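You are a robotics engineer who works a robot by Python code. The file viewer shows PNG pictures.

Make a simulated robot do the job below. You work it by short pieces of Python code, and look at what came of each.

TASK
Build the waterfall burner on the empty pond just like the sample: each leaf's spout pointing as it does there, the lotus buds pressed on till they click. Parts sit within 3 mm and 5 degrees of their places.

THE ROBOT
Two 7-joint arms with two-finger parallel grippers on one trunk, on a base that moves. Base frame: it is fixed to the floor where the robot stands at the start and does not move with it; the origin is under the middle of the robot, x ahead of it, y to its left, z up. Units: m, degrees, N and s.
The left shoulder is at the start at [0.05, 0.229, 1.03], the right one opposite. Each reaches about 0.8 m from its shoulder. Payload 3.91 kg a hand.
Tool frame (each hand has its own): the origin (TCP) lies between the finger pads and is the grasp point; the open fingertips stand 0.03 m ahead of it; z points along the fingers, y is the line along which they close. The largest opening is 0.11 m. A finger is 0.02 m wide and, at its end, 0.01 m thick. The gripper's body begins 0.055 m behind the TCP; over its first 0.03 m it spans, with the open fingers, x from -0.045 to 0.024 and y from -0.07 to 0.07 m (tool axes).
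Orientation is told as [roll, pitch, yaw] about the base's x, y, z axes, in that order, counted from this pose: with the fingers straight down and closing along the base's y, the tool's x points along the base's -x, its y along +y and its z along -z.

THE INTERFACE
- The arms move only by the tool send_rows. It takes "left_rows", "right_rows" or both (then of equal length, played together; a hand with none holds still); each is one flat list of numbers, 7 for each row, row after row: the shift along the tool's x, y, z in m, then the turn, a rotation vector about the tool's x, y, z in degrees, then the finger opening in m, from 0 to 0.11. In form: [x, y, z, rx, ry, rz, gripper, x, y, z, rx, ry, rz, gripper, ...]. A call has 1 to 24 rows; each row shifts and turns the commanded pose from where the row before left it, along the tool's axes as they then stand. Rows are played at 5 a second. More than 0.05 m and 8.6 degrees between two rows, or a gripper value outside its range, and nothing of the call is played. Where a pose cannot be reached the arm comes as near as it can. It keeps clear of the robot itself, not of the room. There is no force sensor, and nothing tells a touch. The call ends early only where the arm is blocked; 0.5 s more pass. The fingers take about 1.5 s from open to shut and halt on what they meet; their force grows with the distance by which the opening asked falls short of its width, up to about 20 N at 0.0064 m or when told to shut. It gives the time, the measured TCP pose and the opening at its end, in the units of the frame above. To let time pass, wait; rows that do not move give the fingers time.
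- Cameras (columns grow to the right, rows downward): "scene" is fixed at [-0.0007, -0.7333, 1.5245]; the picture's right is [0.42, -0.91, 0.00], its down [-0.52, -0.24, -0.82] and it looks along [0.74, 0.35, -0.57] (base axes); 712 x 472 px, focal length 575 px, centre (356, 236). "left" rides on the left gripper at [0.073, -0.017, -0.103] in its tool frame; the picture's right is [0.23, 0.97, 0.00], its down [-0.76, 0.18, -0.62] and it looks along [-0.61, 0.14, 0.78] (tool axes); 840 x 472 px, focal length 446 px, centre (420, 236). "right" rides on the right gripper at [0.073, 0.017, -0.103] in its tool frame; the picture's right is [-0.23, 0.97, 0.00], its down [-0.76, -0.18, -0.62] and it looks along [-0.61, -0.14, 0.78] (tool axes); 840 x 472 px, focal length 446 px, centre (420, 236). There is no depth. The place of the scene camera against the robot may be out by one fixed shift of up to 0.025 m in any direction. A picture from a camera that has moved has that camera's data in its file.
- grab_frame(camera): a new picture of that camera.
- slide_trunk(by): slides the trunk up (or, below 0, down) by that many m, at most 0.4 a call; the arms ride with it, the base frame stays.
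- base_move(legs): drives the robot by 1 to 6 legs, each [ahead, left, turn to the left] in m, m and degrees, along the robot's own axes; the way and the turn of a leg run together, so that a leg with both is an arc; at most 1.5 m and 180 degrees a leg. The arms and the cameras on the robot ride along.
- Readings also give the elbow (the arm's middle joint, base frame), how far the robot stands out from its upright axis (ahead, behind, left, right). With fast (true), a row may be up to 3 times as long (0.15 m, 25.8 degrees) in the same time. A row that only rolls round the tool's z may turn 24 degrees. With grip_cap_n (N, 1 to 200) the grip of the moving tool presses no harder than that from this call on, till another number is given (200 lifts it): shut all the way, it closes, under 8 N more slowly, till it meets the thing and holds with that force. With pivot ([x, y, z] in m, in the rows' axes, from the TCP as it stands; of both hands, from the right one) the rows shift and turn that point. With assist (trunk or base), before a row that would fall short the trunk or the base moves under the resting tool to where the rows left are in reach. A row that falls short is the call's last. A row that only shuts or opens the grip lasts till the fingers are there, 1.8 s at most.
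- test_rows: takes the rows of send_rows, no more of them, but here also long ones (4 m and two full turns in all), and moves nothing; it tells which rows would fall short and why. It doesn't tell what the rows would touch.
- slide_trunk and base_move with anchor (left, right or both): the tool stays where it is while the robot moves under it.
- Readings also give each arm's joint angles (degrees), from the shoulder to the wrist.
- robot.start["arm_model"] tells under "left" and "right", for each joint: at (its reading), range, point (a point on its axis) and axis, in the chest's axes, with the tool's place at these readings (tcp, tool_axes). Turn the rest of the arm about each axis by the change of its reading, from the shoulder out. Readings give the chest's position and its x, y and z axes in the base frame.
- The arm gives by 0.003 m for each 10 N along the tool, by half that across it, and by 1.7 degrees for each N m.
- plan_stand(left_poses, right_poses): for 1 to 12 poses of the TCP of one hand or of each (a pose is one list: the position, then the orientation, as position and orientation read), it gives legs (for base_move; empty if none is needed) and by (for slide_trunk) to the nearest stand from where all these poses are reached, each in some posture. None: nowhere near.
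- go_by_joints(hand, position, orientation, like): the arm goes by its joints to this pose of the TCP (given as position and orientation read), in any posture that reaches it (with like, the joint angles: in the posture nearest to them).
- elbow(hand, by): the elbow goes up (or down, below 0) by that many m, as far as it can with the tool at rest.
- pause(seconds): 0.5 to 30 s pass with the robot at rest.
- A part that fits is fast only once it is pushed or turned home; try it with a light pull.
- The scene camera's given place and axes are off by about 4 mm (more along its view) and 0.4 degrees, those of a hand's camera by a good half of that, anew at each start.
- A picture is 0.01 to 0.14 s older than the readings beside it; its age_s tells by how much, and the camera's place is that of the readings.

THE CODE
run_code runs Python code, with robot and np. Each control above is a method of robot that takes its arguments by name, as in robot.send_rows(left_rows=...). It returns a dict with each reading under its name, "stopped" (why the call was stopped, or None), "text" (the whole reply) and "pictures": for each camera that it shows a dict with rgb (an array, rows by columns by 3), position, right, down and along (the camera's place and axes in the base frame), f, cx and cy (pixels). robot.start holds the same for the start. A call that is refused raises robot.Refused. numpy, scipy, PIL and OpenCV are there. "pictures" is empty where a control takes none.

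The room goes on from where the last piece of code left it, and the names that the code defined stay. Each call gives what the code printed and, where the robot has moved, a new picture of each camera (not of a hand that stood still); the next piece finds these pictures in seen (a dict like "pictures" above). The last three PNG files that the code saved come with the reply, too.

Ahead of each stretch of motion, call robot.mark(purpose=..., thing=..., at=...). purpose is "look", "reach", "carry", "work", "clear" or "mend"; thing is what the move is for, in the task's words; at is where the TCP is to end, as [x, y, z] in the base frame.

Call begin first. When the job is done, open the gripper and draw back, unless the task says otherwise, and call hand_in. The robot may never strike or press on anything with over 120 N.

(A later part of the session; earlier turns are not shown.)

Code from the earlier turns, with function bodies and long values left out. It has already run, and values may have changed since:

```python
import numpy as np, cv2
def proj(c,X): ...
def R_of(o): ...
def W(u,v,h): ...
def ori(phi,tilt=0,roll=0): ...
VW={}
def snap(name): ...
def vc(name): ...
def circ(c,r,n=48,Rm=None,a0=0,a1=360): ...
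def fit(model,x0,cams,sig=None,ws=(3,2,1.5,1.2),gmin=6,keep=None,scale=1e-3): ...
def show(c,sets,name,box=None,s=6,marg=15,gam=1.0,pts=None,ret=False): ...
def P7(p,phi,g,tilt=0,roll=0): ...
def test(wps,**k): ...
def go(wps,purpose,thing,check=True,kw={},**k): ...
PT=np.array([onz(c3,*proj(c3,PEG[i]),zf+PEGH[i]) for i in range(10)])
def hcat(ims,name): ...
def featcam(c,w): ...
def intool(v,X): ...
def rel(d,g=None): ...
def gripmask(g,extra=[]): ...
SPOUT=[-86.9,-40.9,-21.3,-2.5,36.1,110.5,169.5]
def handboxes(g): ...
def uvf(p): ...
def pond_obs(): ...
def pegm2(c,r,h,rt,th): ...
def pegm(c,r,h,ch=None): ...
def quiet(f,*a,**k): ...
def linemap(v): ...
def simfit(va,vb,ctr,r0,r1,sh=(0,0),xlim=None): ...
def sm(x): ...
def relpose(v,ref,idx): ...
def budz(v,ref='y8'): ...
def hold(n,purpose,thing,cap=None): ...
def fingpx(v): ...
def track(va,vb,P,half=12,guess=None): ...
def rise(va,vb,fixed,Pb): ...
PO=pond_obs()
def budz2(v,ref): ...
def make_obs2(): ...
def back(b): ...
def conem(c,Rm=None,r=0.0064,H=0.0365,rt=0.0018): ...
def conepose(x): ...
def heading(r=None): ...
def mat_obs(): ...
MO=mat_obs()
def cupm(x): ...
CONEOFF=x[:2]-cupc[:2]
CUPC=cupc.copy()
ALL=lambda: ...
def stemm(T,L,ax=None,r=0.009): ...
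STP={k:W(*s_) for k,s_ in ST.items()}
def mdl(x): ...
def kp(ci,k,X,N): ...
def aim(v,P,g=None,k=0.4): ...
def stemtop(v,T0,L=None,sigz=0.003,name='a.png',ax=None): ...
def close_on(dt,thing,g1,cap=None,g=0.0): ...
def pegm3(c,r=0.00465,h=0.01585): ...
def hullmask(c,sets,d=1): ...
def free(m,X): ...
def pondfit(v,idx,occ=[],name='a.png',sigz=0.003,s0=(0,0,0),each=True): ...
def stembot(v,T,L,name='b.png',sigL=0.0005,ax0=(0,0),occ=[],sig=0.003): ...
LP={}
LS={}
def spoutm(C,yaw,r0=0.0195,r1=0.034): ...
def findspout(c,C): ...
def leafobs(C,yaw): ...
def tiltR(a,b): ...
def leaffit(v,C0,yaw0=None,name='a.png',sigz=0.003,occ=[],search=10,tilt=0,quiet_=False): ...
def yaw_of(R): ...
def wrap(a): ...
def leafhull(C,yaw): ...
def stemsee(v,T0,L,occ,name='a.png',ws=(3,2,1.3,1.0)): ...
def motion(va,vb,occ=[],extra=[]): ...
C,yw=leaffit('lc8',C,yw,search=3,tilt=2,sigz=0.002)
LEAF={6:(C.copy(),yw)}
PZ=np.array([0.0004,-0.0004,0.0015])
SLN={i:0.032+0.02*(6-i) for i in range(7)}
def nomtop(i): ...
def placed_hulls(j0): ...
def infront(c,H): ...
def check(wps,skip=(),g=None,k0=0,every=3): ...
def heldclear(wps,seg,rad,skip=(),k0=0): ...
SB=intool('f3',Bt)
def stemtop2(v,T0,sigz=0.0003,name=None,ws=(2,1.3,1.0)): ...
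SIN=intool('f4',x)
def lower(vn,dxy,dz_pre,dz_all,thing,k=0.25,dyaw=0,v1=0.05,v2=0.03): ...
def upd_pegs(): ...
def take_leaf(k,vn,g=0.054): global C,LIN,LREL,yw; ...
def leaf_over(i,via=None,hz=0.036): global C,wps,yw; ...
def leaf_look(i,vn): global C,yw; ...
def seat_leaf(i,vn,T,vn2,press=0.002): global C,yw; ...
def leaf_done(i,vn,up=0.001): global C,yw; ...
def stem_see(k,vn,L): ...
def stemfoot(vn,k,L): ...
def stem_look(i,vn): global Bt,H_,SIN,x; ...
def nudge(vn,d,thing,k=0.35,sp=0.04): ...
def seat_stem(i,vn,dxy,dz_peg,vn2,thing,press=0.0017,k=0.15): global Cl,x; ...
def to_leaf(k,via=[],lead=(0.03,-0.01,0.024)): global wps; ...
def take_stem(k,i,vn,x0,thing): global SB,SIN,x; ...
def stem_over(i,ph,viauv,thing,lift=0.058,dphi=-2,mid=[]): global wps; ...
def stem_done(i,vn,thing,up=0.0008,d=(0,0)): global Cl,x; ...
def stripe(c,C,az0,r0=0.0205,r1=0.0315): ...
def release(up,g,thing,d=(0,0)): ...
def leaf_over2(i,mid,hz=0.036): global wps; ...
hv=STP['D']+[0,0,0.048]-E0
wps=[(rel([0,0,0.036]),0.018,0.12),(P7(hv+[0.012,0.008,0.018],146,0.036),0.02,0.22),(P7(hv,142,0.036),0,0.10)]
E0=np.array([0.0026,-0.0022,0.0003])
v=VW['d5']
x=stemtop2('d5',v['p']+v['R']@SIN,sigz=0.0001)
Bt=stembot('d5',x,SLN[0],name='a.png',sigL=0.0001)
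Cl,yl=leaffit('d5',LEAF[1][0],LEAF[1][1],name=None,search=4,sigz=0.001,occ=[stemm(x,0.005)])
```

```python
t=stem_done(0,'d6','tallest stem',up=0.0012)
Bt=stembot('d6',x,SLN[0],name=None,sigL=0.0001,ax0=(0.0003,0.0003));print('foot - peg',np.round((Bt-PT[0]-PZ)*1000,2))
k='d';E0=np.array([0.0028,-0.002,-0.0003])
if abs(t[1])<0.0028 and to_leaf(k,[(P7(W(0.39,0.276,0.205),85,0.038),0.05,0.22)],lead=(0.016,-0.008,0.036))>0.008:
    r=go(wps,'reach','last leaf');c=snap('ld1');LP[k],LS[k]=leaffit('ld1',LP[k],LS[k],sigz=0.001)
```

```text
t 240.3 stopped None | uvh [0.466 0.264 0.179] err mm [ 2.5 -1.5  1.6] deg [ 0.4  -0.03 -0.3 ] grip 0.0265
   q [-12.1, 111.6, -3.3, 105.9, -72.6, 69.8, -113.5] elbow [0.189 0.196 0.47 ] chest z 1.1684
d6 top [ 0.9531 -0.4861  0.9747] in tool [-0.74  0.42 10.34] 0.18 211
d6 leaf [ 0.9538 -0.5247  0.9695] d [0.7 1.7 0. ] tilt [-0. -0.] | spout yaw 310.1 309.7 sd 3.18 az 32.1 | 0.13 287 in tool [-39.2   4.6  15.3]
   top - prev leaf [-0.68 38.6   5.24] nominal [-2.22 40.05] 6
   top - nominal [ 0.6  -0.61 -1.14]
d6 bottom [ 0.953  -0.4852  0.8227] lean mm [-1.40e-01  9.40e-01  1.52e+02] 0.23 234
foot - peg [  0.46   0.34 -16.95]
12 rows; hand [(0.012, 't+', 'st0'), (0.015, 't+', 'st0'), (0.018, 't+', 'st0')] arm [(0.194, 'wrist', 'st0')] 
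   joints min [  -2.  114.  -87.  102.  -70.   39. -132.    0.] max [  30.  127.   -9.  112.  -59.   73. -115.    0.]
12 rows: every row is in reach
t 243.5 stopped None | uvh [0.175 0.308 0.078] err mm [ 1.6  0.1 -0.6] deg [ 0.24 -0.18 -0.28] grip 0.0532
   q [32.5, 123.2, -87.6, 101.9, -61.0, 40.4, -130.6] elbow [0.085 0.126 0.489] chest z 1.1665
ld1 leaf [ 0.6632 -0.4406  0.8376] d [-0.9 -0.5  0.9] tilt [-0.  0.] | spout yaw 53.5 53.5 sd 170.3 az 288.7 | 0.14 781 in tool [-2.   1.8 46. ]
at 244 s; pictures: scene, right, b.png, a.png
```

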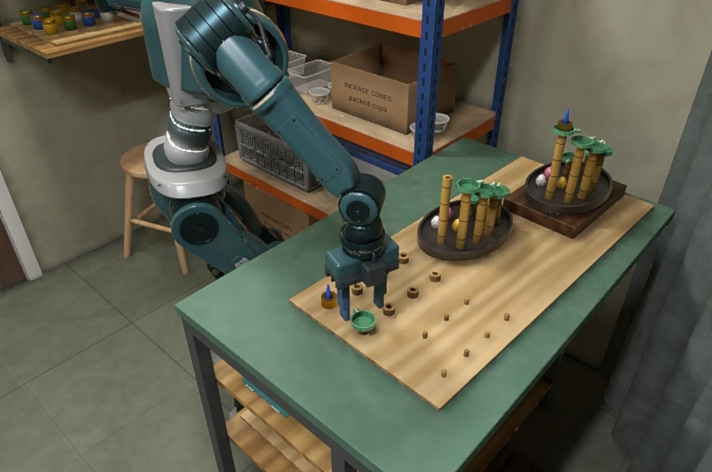

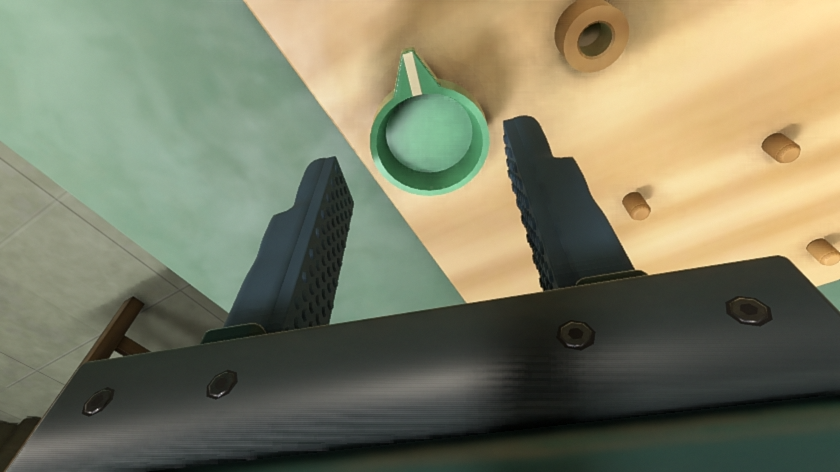

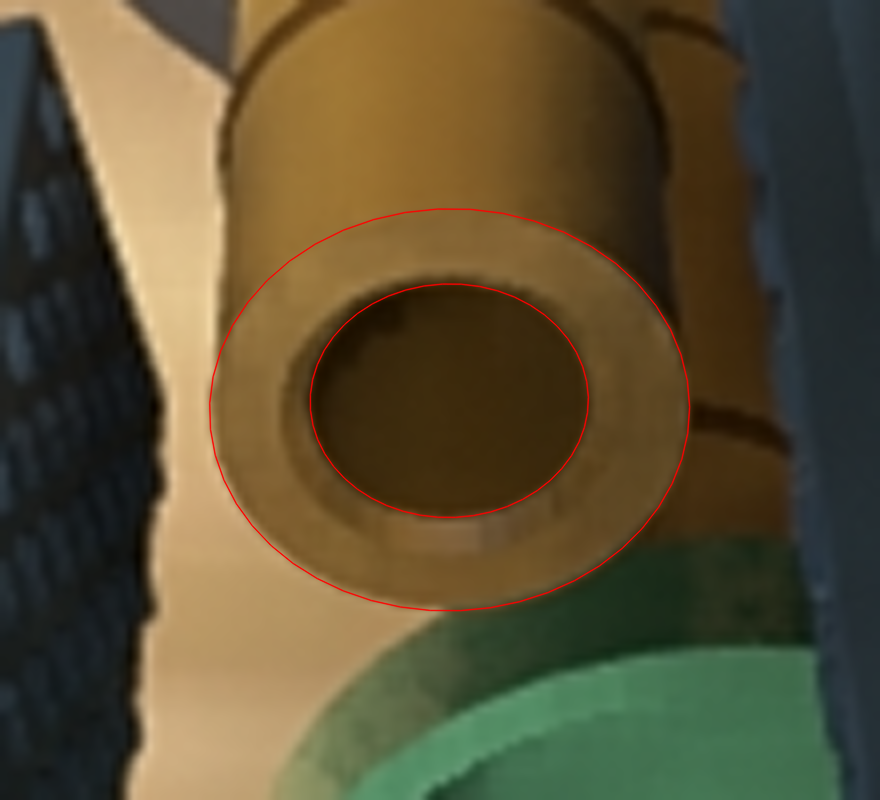

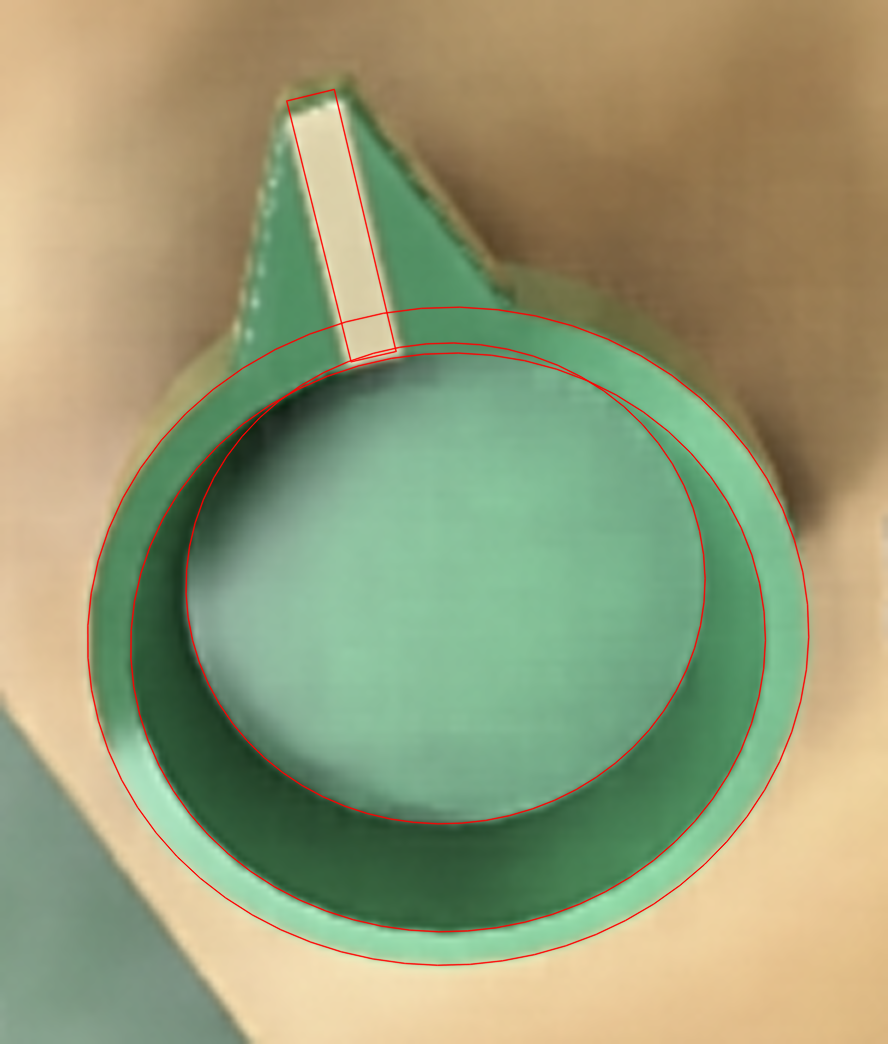

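```python
take_leaf('d','ld1',g=0.054)
E0=np.array([0.002,-0.0025,0.0005])
if abs(leaffit.tilt).max()<2 and leaf_over2(0,0.70)>0.006:
    r=go(wps,'carry','last leaf');est=leaf_look(0,'ld4')
```

```text
[(0.066, 't-', 'cup'), (0.07, 'f-', 'cup'), (0.079, 't+', 'cup')]
3 rows: every row is in reach
t 244.5 stopped None | uvh [0.177 0.312 0.052] err mm [ 1.8 -2.3  0.3] deg [ 0.24 -0.18 -0.28] grip 0.0532
   q [32.1, 119.1, -89.4, 99.4, -61.7, 37.7, -130.1] elbow [0.092 0.139 0.474] chest z 1.1665
ld2 leaf [ 0.6632 -0.4405  0.8379] d [0.  0.1 0.3] tilt [-0.  0.] | spout yaw 53.5 53.6 sd 181.91 az 288.7 | 0.16 855 in tool [ 1.3 -0.8 20.5]
t 245.5 stopped None | uvh [0.177 0.312 0.052] err mm [ 2.5 -1.9 -0.6] deg [ 0.24 -0.18 -0.28] grip 0.0432
   q [31.9, 119.2, -89.3, 99.6, -61.9, 37.6, -129.9] elbow [0.092 0.139 0.474] chest z 1.1665
ld3 leaf [ 0.6641 -0.4402  0.837 ] d [ 0.9  0.4 -0.9] tilt [-0.1 -0. ] | spout yaw 54.1 54.1 sd 175.74 az 288.1 | 0.16 724 in tool [ 0.7  0.  20.6]
in hand [ 0.7  0.  20.6] spout rel -179.3
phi 108.5 -> 249.8
22 rows; hand [(0.028, 't-', 'st0'), (0.03, 't+', 'st0'), (0.032, 't-', 'st0')] arm [(0.2, 'wrist', 'cup')] 
   joints min [ -16.  124.  -86.  102.  -61.   41. -130.    0.] max [ 32. 147. -22. 112. -30.  50.  33.   0.]
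   held [(0.024, 'st0'), (0.029, 'lf1'), (0.045, 'st1'), (0.052, 'lf2')]
   held [(0.012, 'st0'), (0.021, 'lf1'), (0.041, 'st1'), (0.058, 'lf2')]
22 rows: every row is in reach
t 250.4 stopped None | uvh [0.468 0.264 0.225] err mm [ 4.  -2.2  0.9] deg [ 0.01 -0.2   0.  ] grip 0.0432
   q [-10.4, 131.4, -13.1, 105.3, -51.5, 59.7, 48.1] elbow [0.228 0.151 0.554] chest z 1.1666
ld4 leaf [ 0.9546 -0.4867  1.0121] d [ 0.  -0.2  0.4] tilt [-0.1  0.4] | spout yaw -87.4 -87.4 sd 162.07 az 69.6 | 0.19 727 in tool [ 0.9 -0.  20.2]
ld4 leaf [ 0.9537 -0.5256  0.97  ] d [-0.1 -0.9  0.6] tilt [-0.  0.] | spout yaw 318.9 nan sd 0.0 az 23.3 | 0.14 454 in tool [39.7  2.6 62.3]
   stem top - leaf by prev leaf [ -1.6   -0.32 -36.81]
   stem top - leaf by reading [ -1.48   0.55 -37.38]
   spout err -0.54
at 250 s; pictures: scene, right, a.png
```

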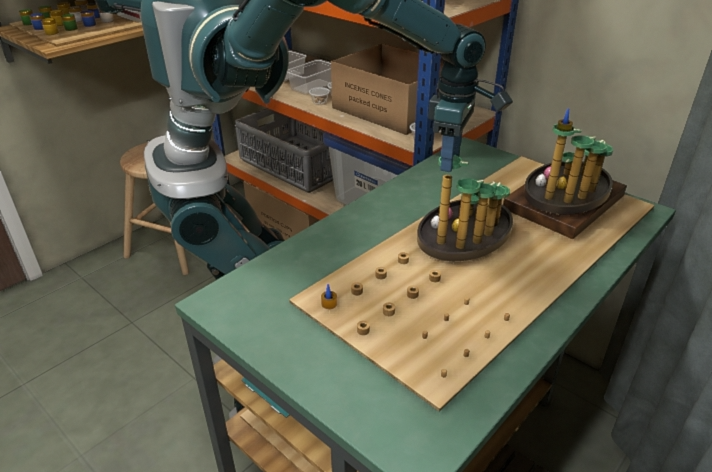

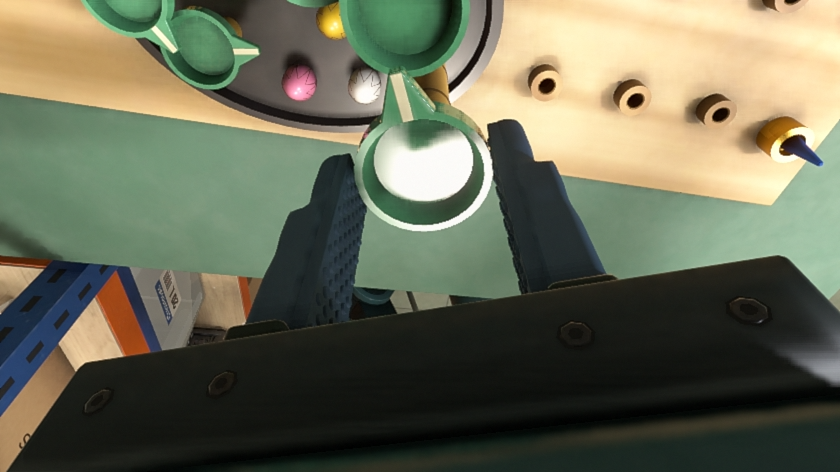

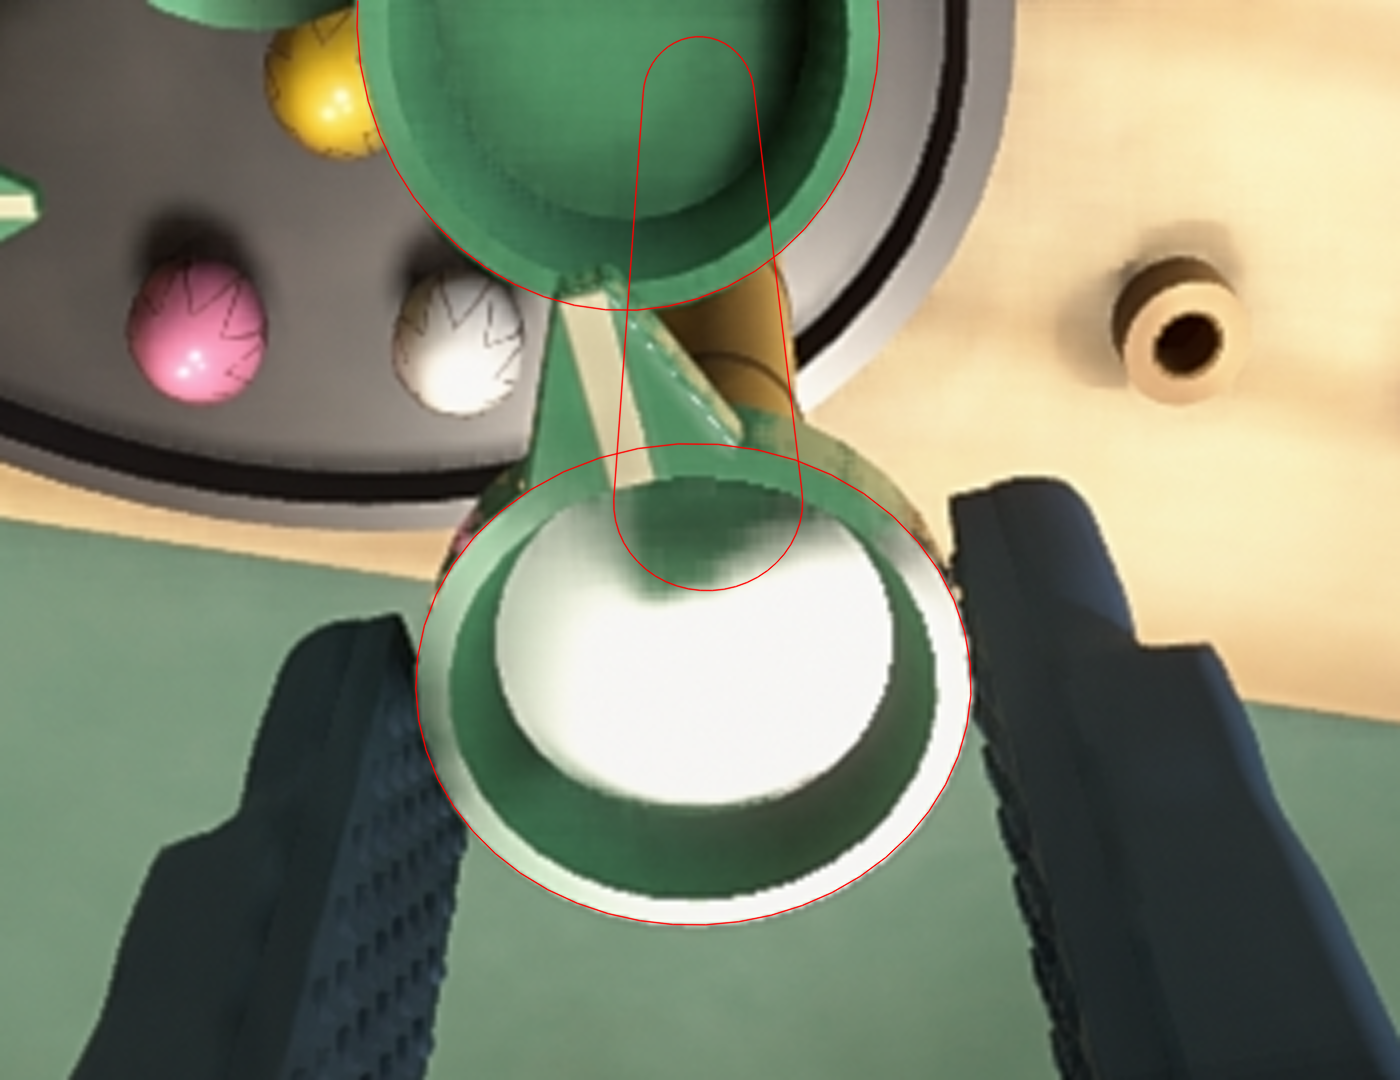

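```python
seat_leaf(0,'ld4',C+[-0.0016,0.0003,-0.0368],'ld5',press=0.0015)
```

```text
5 rows: every row is in reach
t 251.7 stopped None | uvh [0.466 0.266 0.203] err mm [ 2.1 -3.1  2.9] deg [-0.09 -0.2  -0.44] grip 0.0432
   q [-12.8, 130.2, -13.6, 106.0, -53.4, 56.5, 48.9] elbow [0.229 0.16  0.552] chest z 1.1667
ld5 leaf [ 0.9521 -0.4875  0.9894] d [ 0.  -0.2  0.4] tilt [-0.1  0.3] | spout yaw -87.4 -87.3 sd 156.96 az 69.6 | 0.19 730 in tool [ 0.9 -0.  20.2]
ld5 leaf [ 0.9537 -0.5265  0.9688] d [-0.1 -1.8 -0.6] tilt [-0.  0.] | spout yaw 318.9 nan sd 0.0 az 23.3 | 0.19 592 in tool [39.9  0.1 40.8]
   leaf - prev leaf [-1.57 39.   20.58] nominal [-2.22 40.05] 20 | leaf - stem top [-1.01 -1.39 14.69] spout err -0.45
at 252 s; pictures: scene, right
```

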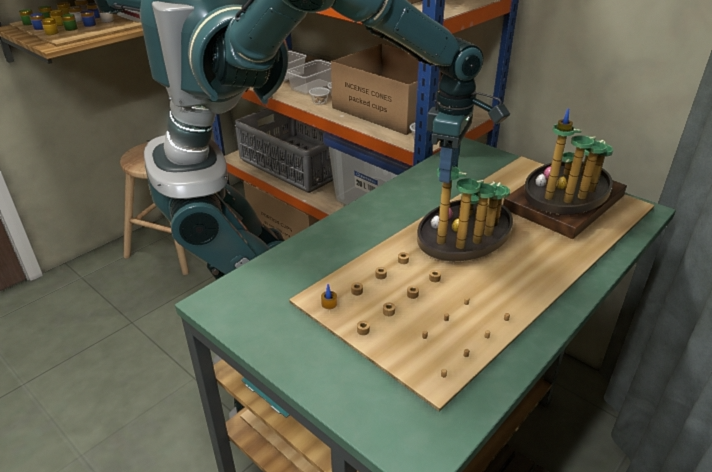

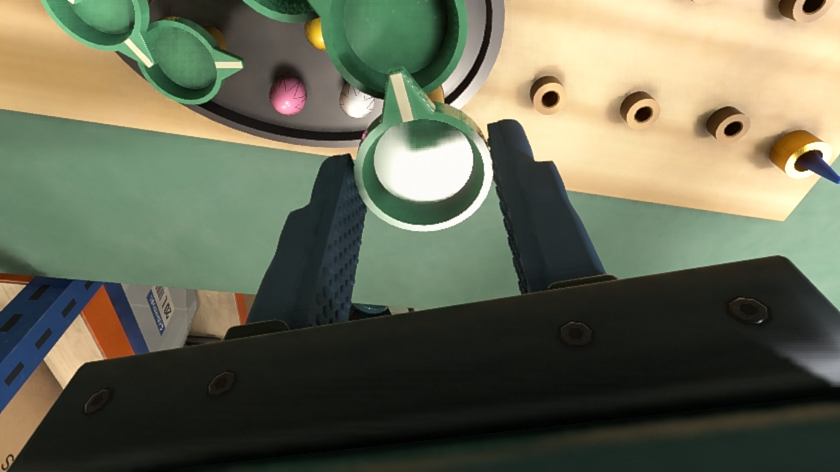

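```python
release(0.0015,0.056,'last leaf',d=(0.0002,0.0006))
c=snap('ld6');C,yw=leaffit('ld6',C,yw,search=4,tilt=2,sigz=0.002,name='a.png')
Cl,yl=leaffit('ld6',LEAF[1][0],LEAF[1][1],name=None,search=4,sigz=0.001,occ=[leafobs(C,yw)[:-6],spoutm(C,yw)])
print('leaf - prev leaf',np.round((C-Cl)*1000,2),'nominal',np.round((PT[0]-PT[1])[:2]*1000,2),'spout err',round(wrap(yw-SPOUT[0]),2),'leaf - nominal',np.round((C-nomtop(0))*1000,2))
LEAF[0]=(C.copy(),yw);PO['lf0']=leafobs(C,yw)
E0=np.array([0.0025,-0.0015,-0.0003])
for ph in(190,215,240):
    hv=CUPC+[0,0,0.050]-E0
    wps=[(rel([0,0,0.034]),0.016,0.12),(P7(W(0.38,0.252,0.225),249.8+(ph-249.8)*0.3,0.05),0.05,0.22),(P7(hv+[0.004,0,0.045],ph,0.046),0.035,0.22),(P7(hv,ph,0.046),0,0.10)]
    print(ph);check(wps,k0=2);test(wps)
```

```text
t 252.5 stopped None | uvh [0.465 0.265 0.203] err mm [ 1.9 -3.3  1. ] deg [ 0.2   0.01 -0.14] grip 0.0567
   q [-13.0, 130.2, -13.4, 105.9, -53.3, 56.8, 48.7] elbow [0.232 0.159 0.547] chest z 1.1666
ld6 leaf [ 0.9521 -0.4868  0.9893] d [-0.   0.7 -0.1] tilt [-0.1  0.6] | spout yaw -87.2 -87.3 sd 151.29 az 69.4 | 0.16 875 in tool [ 0.7 -0.  19.9]
ld6 leaf [ 0.9536 -0.5265  0.9689] d [-0.2 -1.8 -0.6] tilt [-0.  0.] | spout yaw 318.9 nan sd 0.0 az 23.3 | 0.2 598 in tool [40.5  0.3 40.2]
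leaf - prev leaf [-1.51 39.71 20.35] nominal [-2.22 40.05] spout err -0.33 leaf - nominal [-0.45 -1.29 13.41]
190
12 rows; hand [(0.018, 't-', 'lf0'), (0.018, 't+', 'cup'), (0.019, 't+', 'cup')] arm [(0.175, 'fore2', 'cup')] 
   joints min [ -2. 131. -93. 109. -78.  32. -34.   0.] max [ 35. 138. -20. 126. -53.  61.  42.   0.]
12 rows: every row is in reach
215
12 rows; hand [(0.017, 't-', 'lf0'), (0.018, 't-', 'cup'), (0.018, 't-', 'lf0')] arm [(0.175, 'fore2', 'cup')] 
   joints min [ -2. 131. -92. 109. -75.  29. -11.   0.] max [ 31. 138. -20. 126. -53.  60.  44.   0.]
12 rows: every row is in reach
240
12 rows; hand [(0.016, 't-', 'lf0'), (0.017, 't-', 'cup'), (0.017, 't-', 'cup')] arm [(0.175, 'fore2', 'cup')] 
   joints min [ -3. 131. -90. 109. -72.  26.  12.   0.] max [ 26. 139. -20. 126. -52.  60.  45.   0.]
12 rows: every row is in reach
at 252 s; pictures: scene, right, a.png
```

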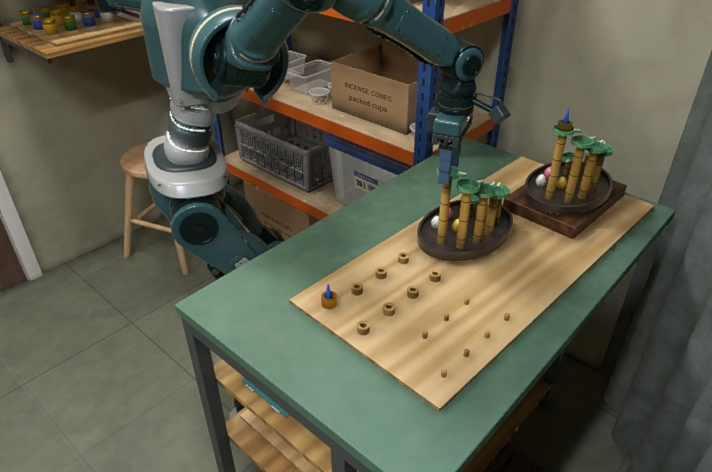

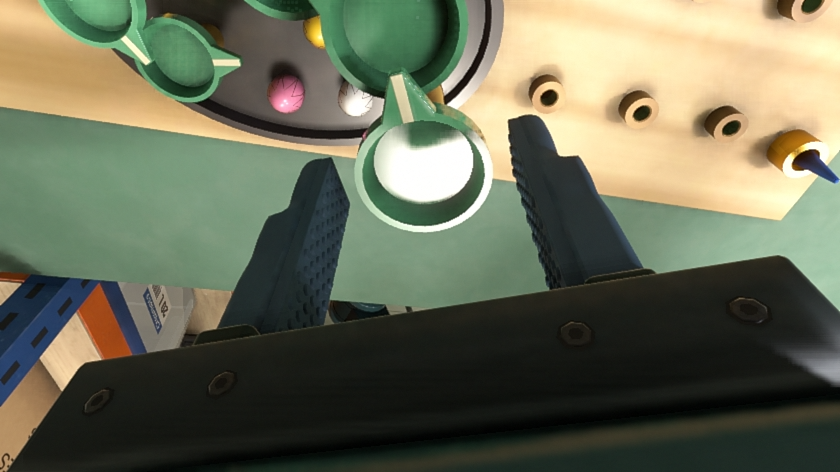

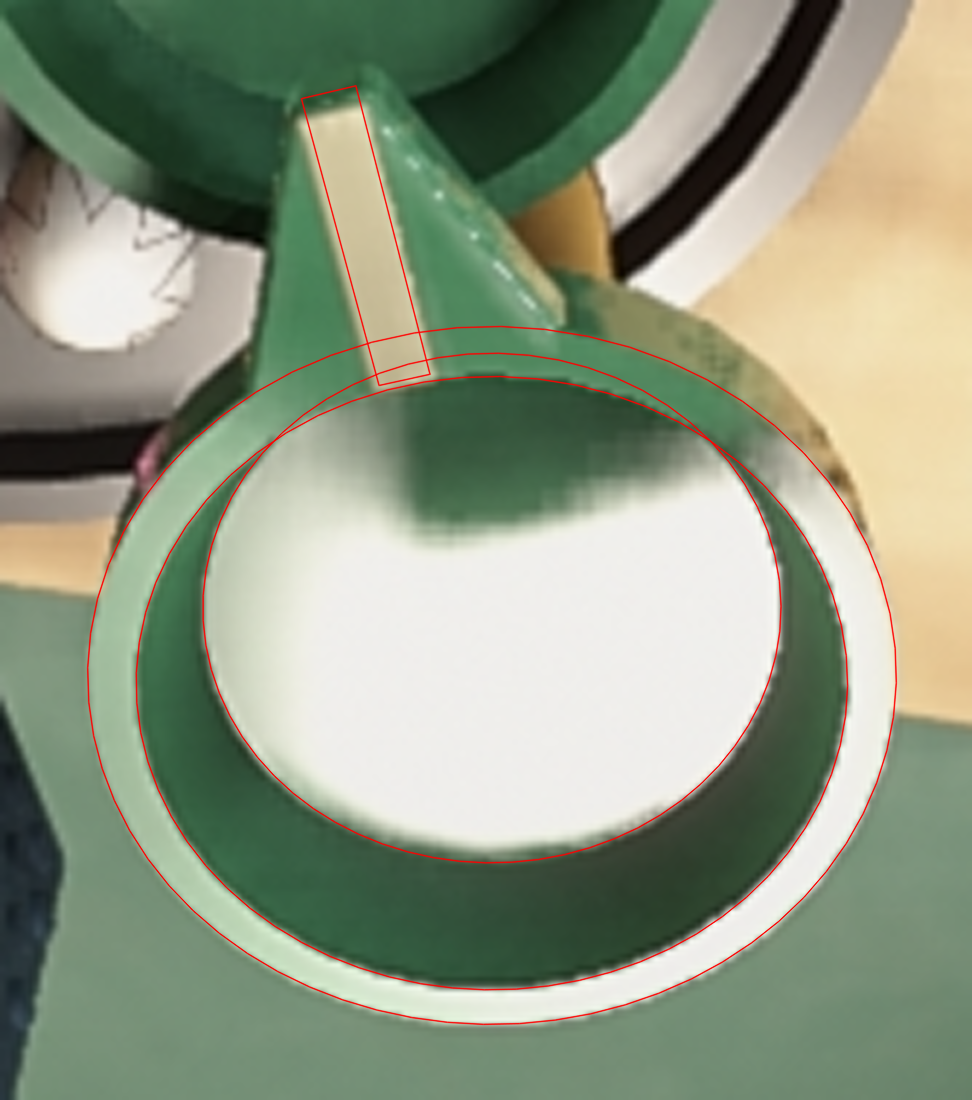

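```python
ph=215;hv=CUPC+[0,0,0.050]-E0
wps=[(rel([0,0,0.034]),0.016,0.12),(P7(W(0.38,0.252,0.225),249.8+(ph-249.8)*0.3,0.05),0.05,0.22),(P7(hv+[0.004,0,0.045],ph,0.046),0.035,0.22),(P7(hv,ph,0.046),0,0.10)]
r=go(wps,'reach','cup with the cone')
def cupfit(vn,C0,sigz=0.002,name='a.png',cone=None,occ=[],H=0.020,ws=(4,2.5,1.5,1.0)):
    c=vc(vn);cb0=C0+np.r_[CONEOFF if cone is None else cone,-0.0074]
    m=cv2.dilate(gripmask(VW[vn]['grip']),np.ones((3,3),np.uint8))|hullmask(c,occ,2);mc=m|hullmask(c,[conem(cb0)],3)
    mdl=lambda x:[circ(x[:3],0.00903),circ(x[:3],0.01437)]
    x,e,n=fit(mdl,C0,c,sig=[.005,.005,sigz],keep=lambda ci,k,X,N:free(mc,X),ws=ws)
    cbl=featcam(c,[-1,0,1]);inner=hullmask(c,[circ(x,0.009)],0);qb=proj(c,x)
    z,e2,n2=fit(lambda z:[conem([z[0],z[1],x[2]-0.0074],None,0.0065,z[2])],[cb0[0]+x[0]-C0[0],cb0[1]+x[1]-C0[1],0.0355],cbl,sig=[.003,.003,.0005],keep=lambda ci,k,X,N:free(m,X)&(X[:,1]>qb[1]-4))
    print(vn,'cup',np.round(x,4),'in tool',np.round(intool(vn,x)*1000,2),round(e,2),n,'| cone off',np.round((z[:2]-x[:2])*1000,2),'H',round(z[2]*1000,1),round(e2,2),n2)
    if name:show(c,mdl(x)+[conem([z[0],z[1],x[2]-0.0074],None,0.0065,z[2]),np.vstack([circ(x,0.01437),circ(x-[0,0,H],0.01437)])],name,marg=25,s=7)
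    return x,z[:2]-x[:2]
c=snap('u1');CU,co=cupfit('u1',CUPC)
```

```text
12 rows: every row is in reach
t 255.2 stopped None | uvh [0.186 0.217 0.073] err mm [ 4.6 -0.3 -0.4] deg [ 0.4 -0.2 -0.2] grip 0.0463
   q [30.3, 130.5, -91.7, 122.1, -75.6, 30.2, -7.6] elbow [0.084 0.101 0.521] chest z 1.1667
u1 cup [ 0.6991 -0.3561  0.8296] in tool [ 0.55  2.77 49.51] 0.11 282 | cone off [-1.93  1.1 ] H 35.0 0.26 111
at 255 s; pictures: scene, right, a.png
```

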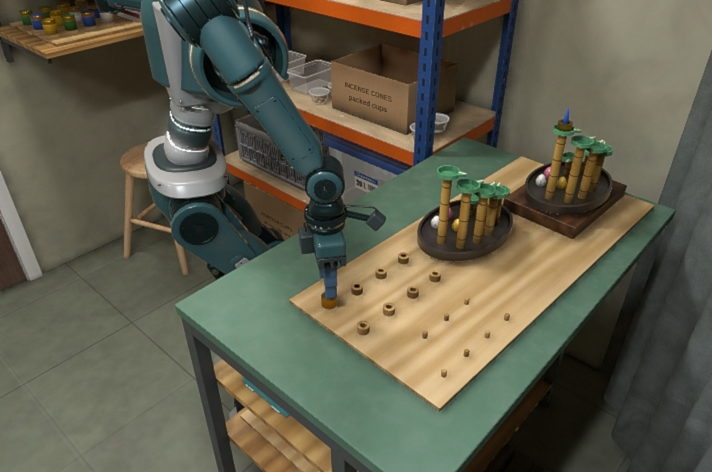

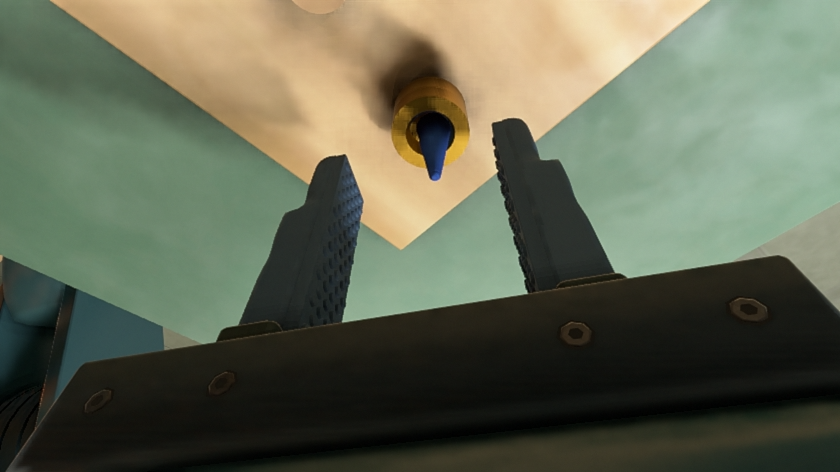

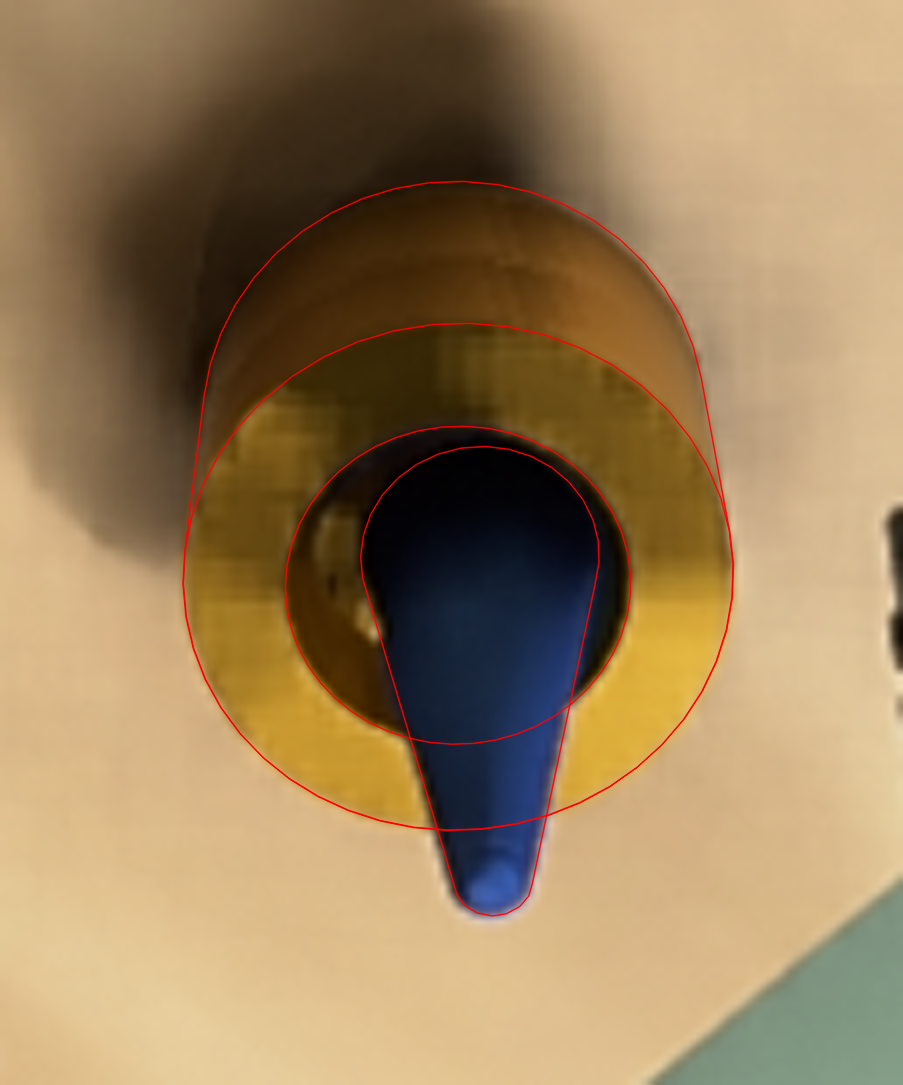

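```python
cams=[];cups=[CUPC,CU];vs=['c11','u1']
for vn in vs:
    cc_=featcam(vc(vn),[-1,0,1]);cams.append(cc_)
# bring both views to the same cup centre
cams[0]=dict(cams[0]);cams[0]['position']=cams[0]['position']+(CU-CUPC)
def kp(ci,k,X,N):return (X[:,1]<215) if ci==0 else (X[:,1]>135)
z,e,n=fit(lambda z:[conem([z[0],z[1],CU[2]-0.0074],None,z[3],z[2],z[4])],[CU[0]-0.0012,CU[1]+0.0008,0.036,0.0065,0.0018],cams,sig=[.003,.003,.003,.0005,.0005],keep=kp,ws=(2,1.3,1.0))
print(np.round((z[:2]-CU[:2])*1000,2),np.round(z[2:]*1000,2),e,n)
M=conem([z[0],z[1],CU[2]-0.0074],None,z[3],z[2],z[4])
hcat([show(cm,[M,circ(CU,0.00903)],None,marg=14,s=9,ret=True,gam=0.6) for cm in cams],'a.png')
CONEOFF=z[:2]-CU[:2];CONEH=z[2]
```

```text
[-1.48  0.31] [36.45  6.54  1.78] 0.21017818182581038 190
at 255 s; pictures: a.png
```

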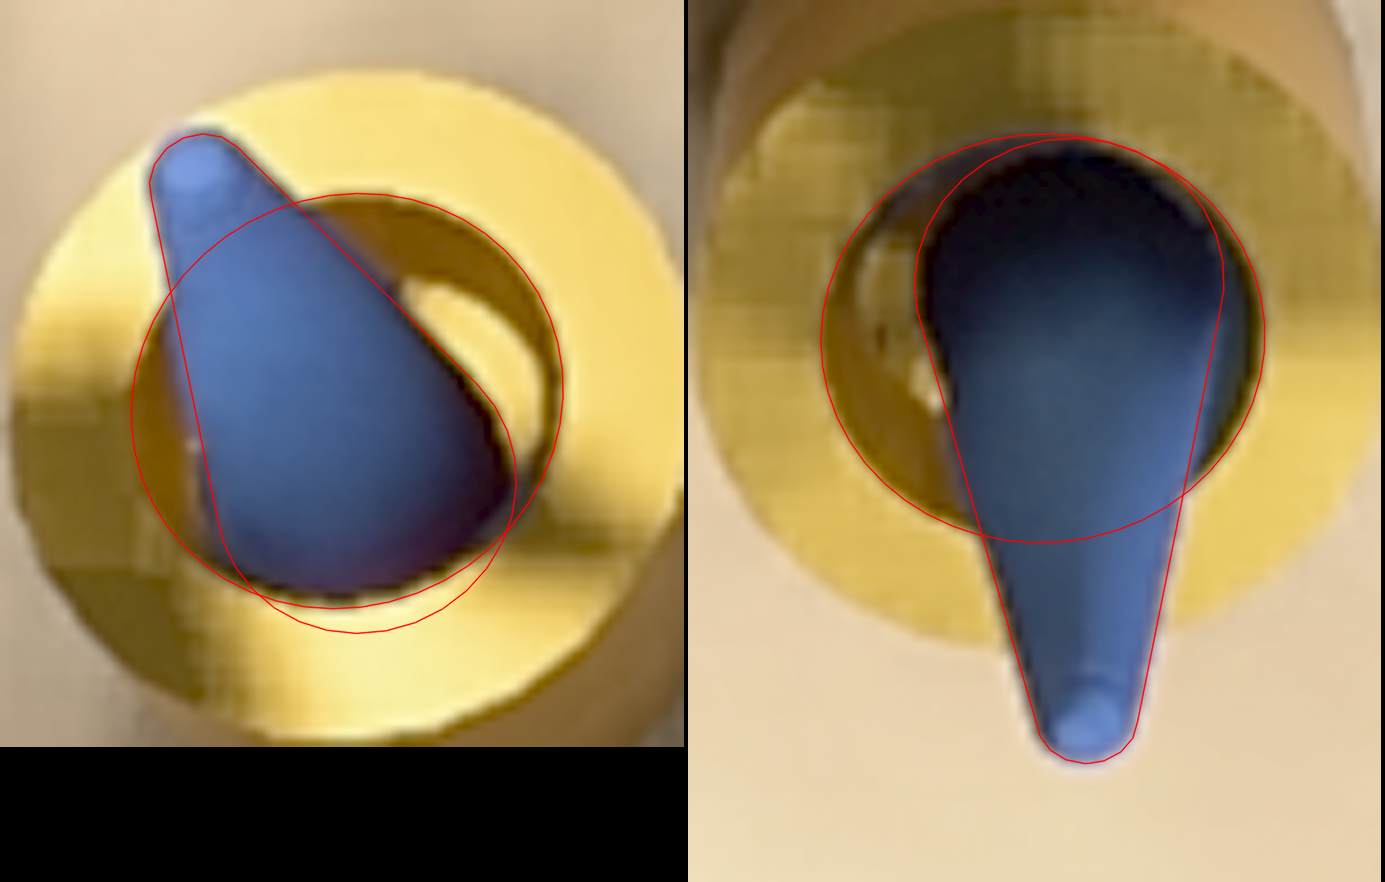

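```python
v=VW['u1'];P=CU-v['R']@[0,0,0.0222]
r=go([(aim('u1',P,0.039,k=0.35),0,0.06)],'reach','cup with the cone')
c=snap('u2');CU2,co=cupfit('u2',CU,sigz=0.001,name=None);t=intool('u2',CU2)
assert abs(t[0])<0.003 and abs(t[1])<0.003 and 0.020<t[2]<0.0245,t
dt=[0,0.7*t[1] if abs(t[1])>0.0007 else 0,t[2]-0.0222 if abs(t[2]-0.0222)>0.0008 else 0]
r=close_on(dt,'cup with the cone',0.035)
c=snap('u3');CU3,co=cupfit('u3',CU2,sigz=0.001);UIN=intool('u3',CU3);UCO=VW['u3']['R'].T@np.r_[CONEOFF,0]
```

```text
3 rows: every row is in reach
t 256.4 stopped None | uvh [0.185 0.218 0.046] err mm [3.8 0.2 0.6] deg [ 0.4 -0.2 -0.2] grip 0.0386
   q [28.5, 125.8, -93.7, 119.8, -79.0, 26.2, -4.4] elbow [0.091 0.119 0.504] chest z 1.1667
u2 cup [ 0.6996 -0.3565  0.8302] in tool [ 1.18  0.38 22.91] 0.12 311 | cone off [-1.82  1.1 ] H 35.1 0.13 129
t 257.5 stopped None | uvh [0.185 0.219 0.047] err mm [ 3.9 -0.3  0.7] deg [ 0.4 -0.2 -0.2] grip 0.0275
   q [28.5, 125.7, -93.6, 119.7, -79.0, 26.2, -4.4] elbow [0.091 0.119 0.504] chest z 1.1667
u3 cup [ 0.6997 -0.356   0.8302] in tool [ 0.43 -0.12 23.03] 0.11 214 | cone off [-1.65  0.75] H 35.5 0.14 123
at 258 s; pictures: scene, right, a.png
```

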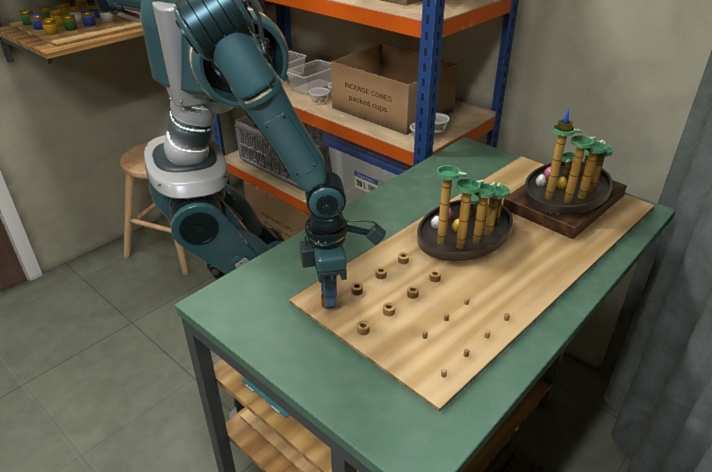

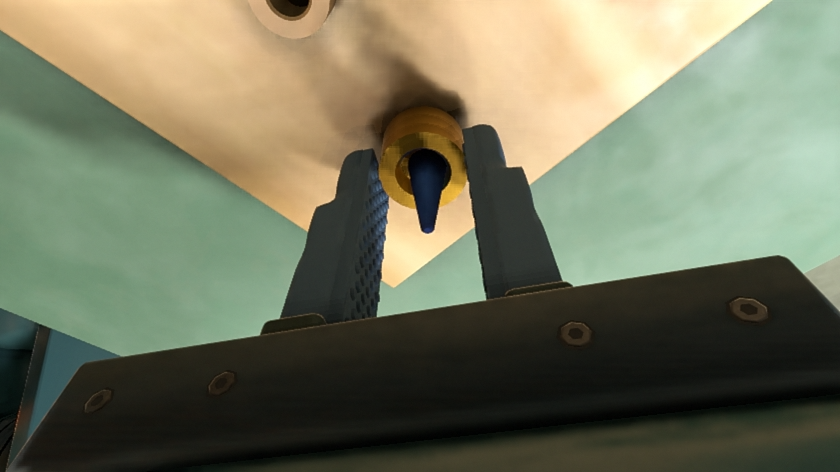

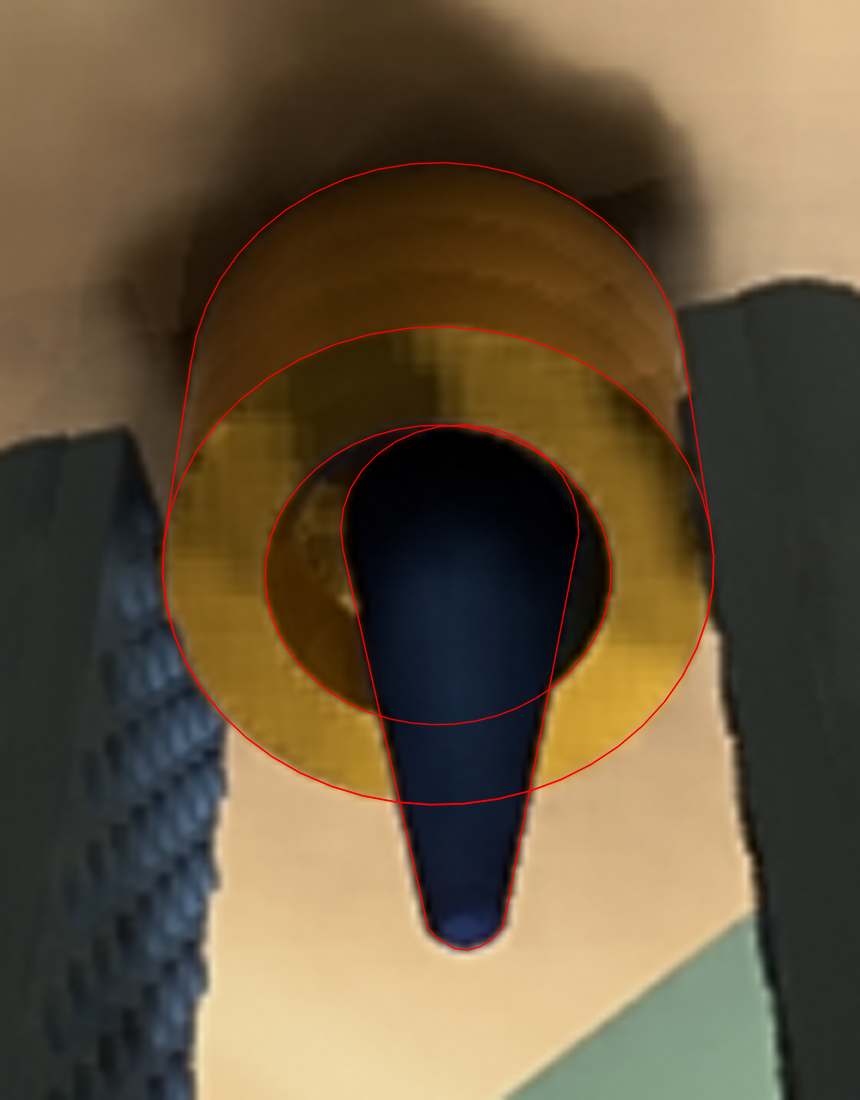

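```python
del MO['cup'];E0=np.array([0.003,-0.0025,0.0007])
R_=R_of(ori(215));hv=LEAF[0][0]+[0.0004,0,0.008]-R_@(UIN+[0,0,0.020])-E0
m=W(0.40,0.254,0);m[2]=hv[2]+0.010
wps=[(rel([0,0,0.045]),0.03,0.10),(P7(m,215,0),0.06,0.18),(P7(hv+[0,0,0.010],215,0),0.009,0.12),(P7(hv,215,0),0,0.06)]
a=check(wps,g=0.028);b=heldclear(wps,[UIN,UIN+[0,0,0.020]],0.0145)
if min(a,b)>0.006:
    r=go(wps,'carry','cup with the cone',acc=0.35)
    c=snap('u4');v=VW['u4'];CU4,co=cupfit('u4',v['p']+v['R']@UIN,sigz=0.0003,name='b.png',ws=(2,1.3,1.0))
    cupH=lambda X:[np.vstack([circ(X,0.0145),circ(X-[0,0,0.020],0.0145)]),conem(X+np.r_[CONEOFF,-0.0074])]
    Cl,yl=leaffit('u4',LEAF[0][0],LEAF[0][1],search=4,sigz=0.001,occ=cupH(CU4))
    print('leaf - cup bottom',np.round((Cl-CU4+[0,0,0.02])*1000,2))
```

```text
14 rows; hand [(0.02, 't+', 'lf0'), (0.02, 't-', 'lf0'), (0.024, 't+', 'lf0')] arm [(0.194, 'wrist', 'lf0')] 
   joints min [ -6. 125. -94. 106. -79.  26.  -9.   0.] max [ 31. 135. -10. 125. -58.  68.  18.   0.]
   held [(0.011, 'lf0'), (0.023, 'st0'), (0.028, 'lf1'), (0.046, 'st1')]
14 rows: every row is in reach
t 260.6 stopped None | uvh [0.465 0.267 0.236] err mm [ 1.9 -3.5  2.8] deg [ 0.4 -0.2 -0.2] grip 0.0271
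   q [-6.3, 121.2, -7.2, 104.3, -61.3, 70.4, 18.9] elbow [0.195 0.171 0.518] chest z 1.1671
u4 cup [ 0.952  -0.488   1.0186] in tool [ 0.3  -0.08 22.97] 0.16 226 | cone off [-1.69  0.86] H 35.6 0.24 133
u4 leaf [ 0.9524 -0.4859  0.9894] d [0.4 0.9 0.1] tilt [-0. -0.] | spout yaw -87.4 -87.3 sd 141.27 az 69.6 | 0.19 295 in tool [-1.  -1.5 52.2]
leaf - cup bottom [ 0.38  2.1  -9.17]
at 261 s; pictures: scene, right, b.png, a.png
```

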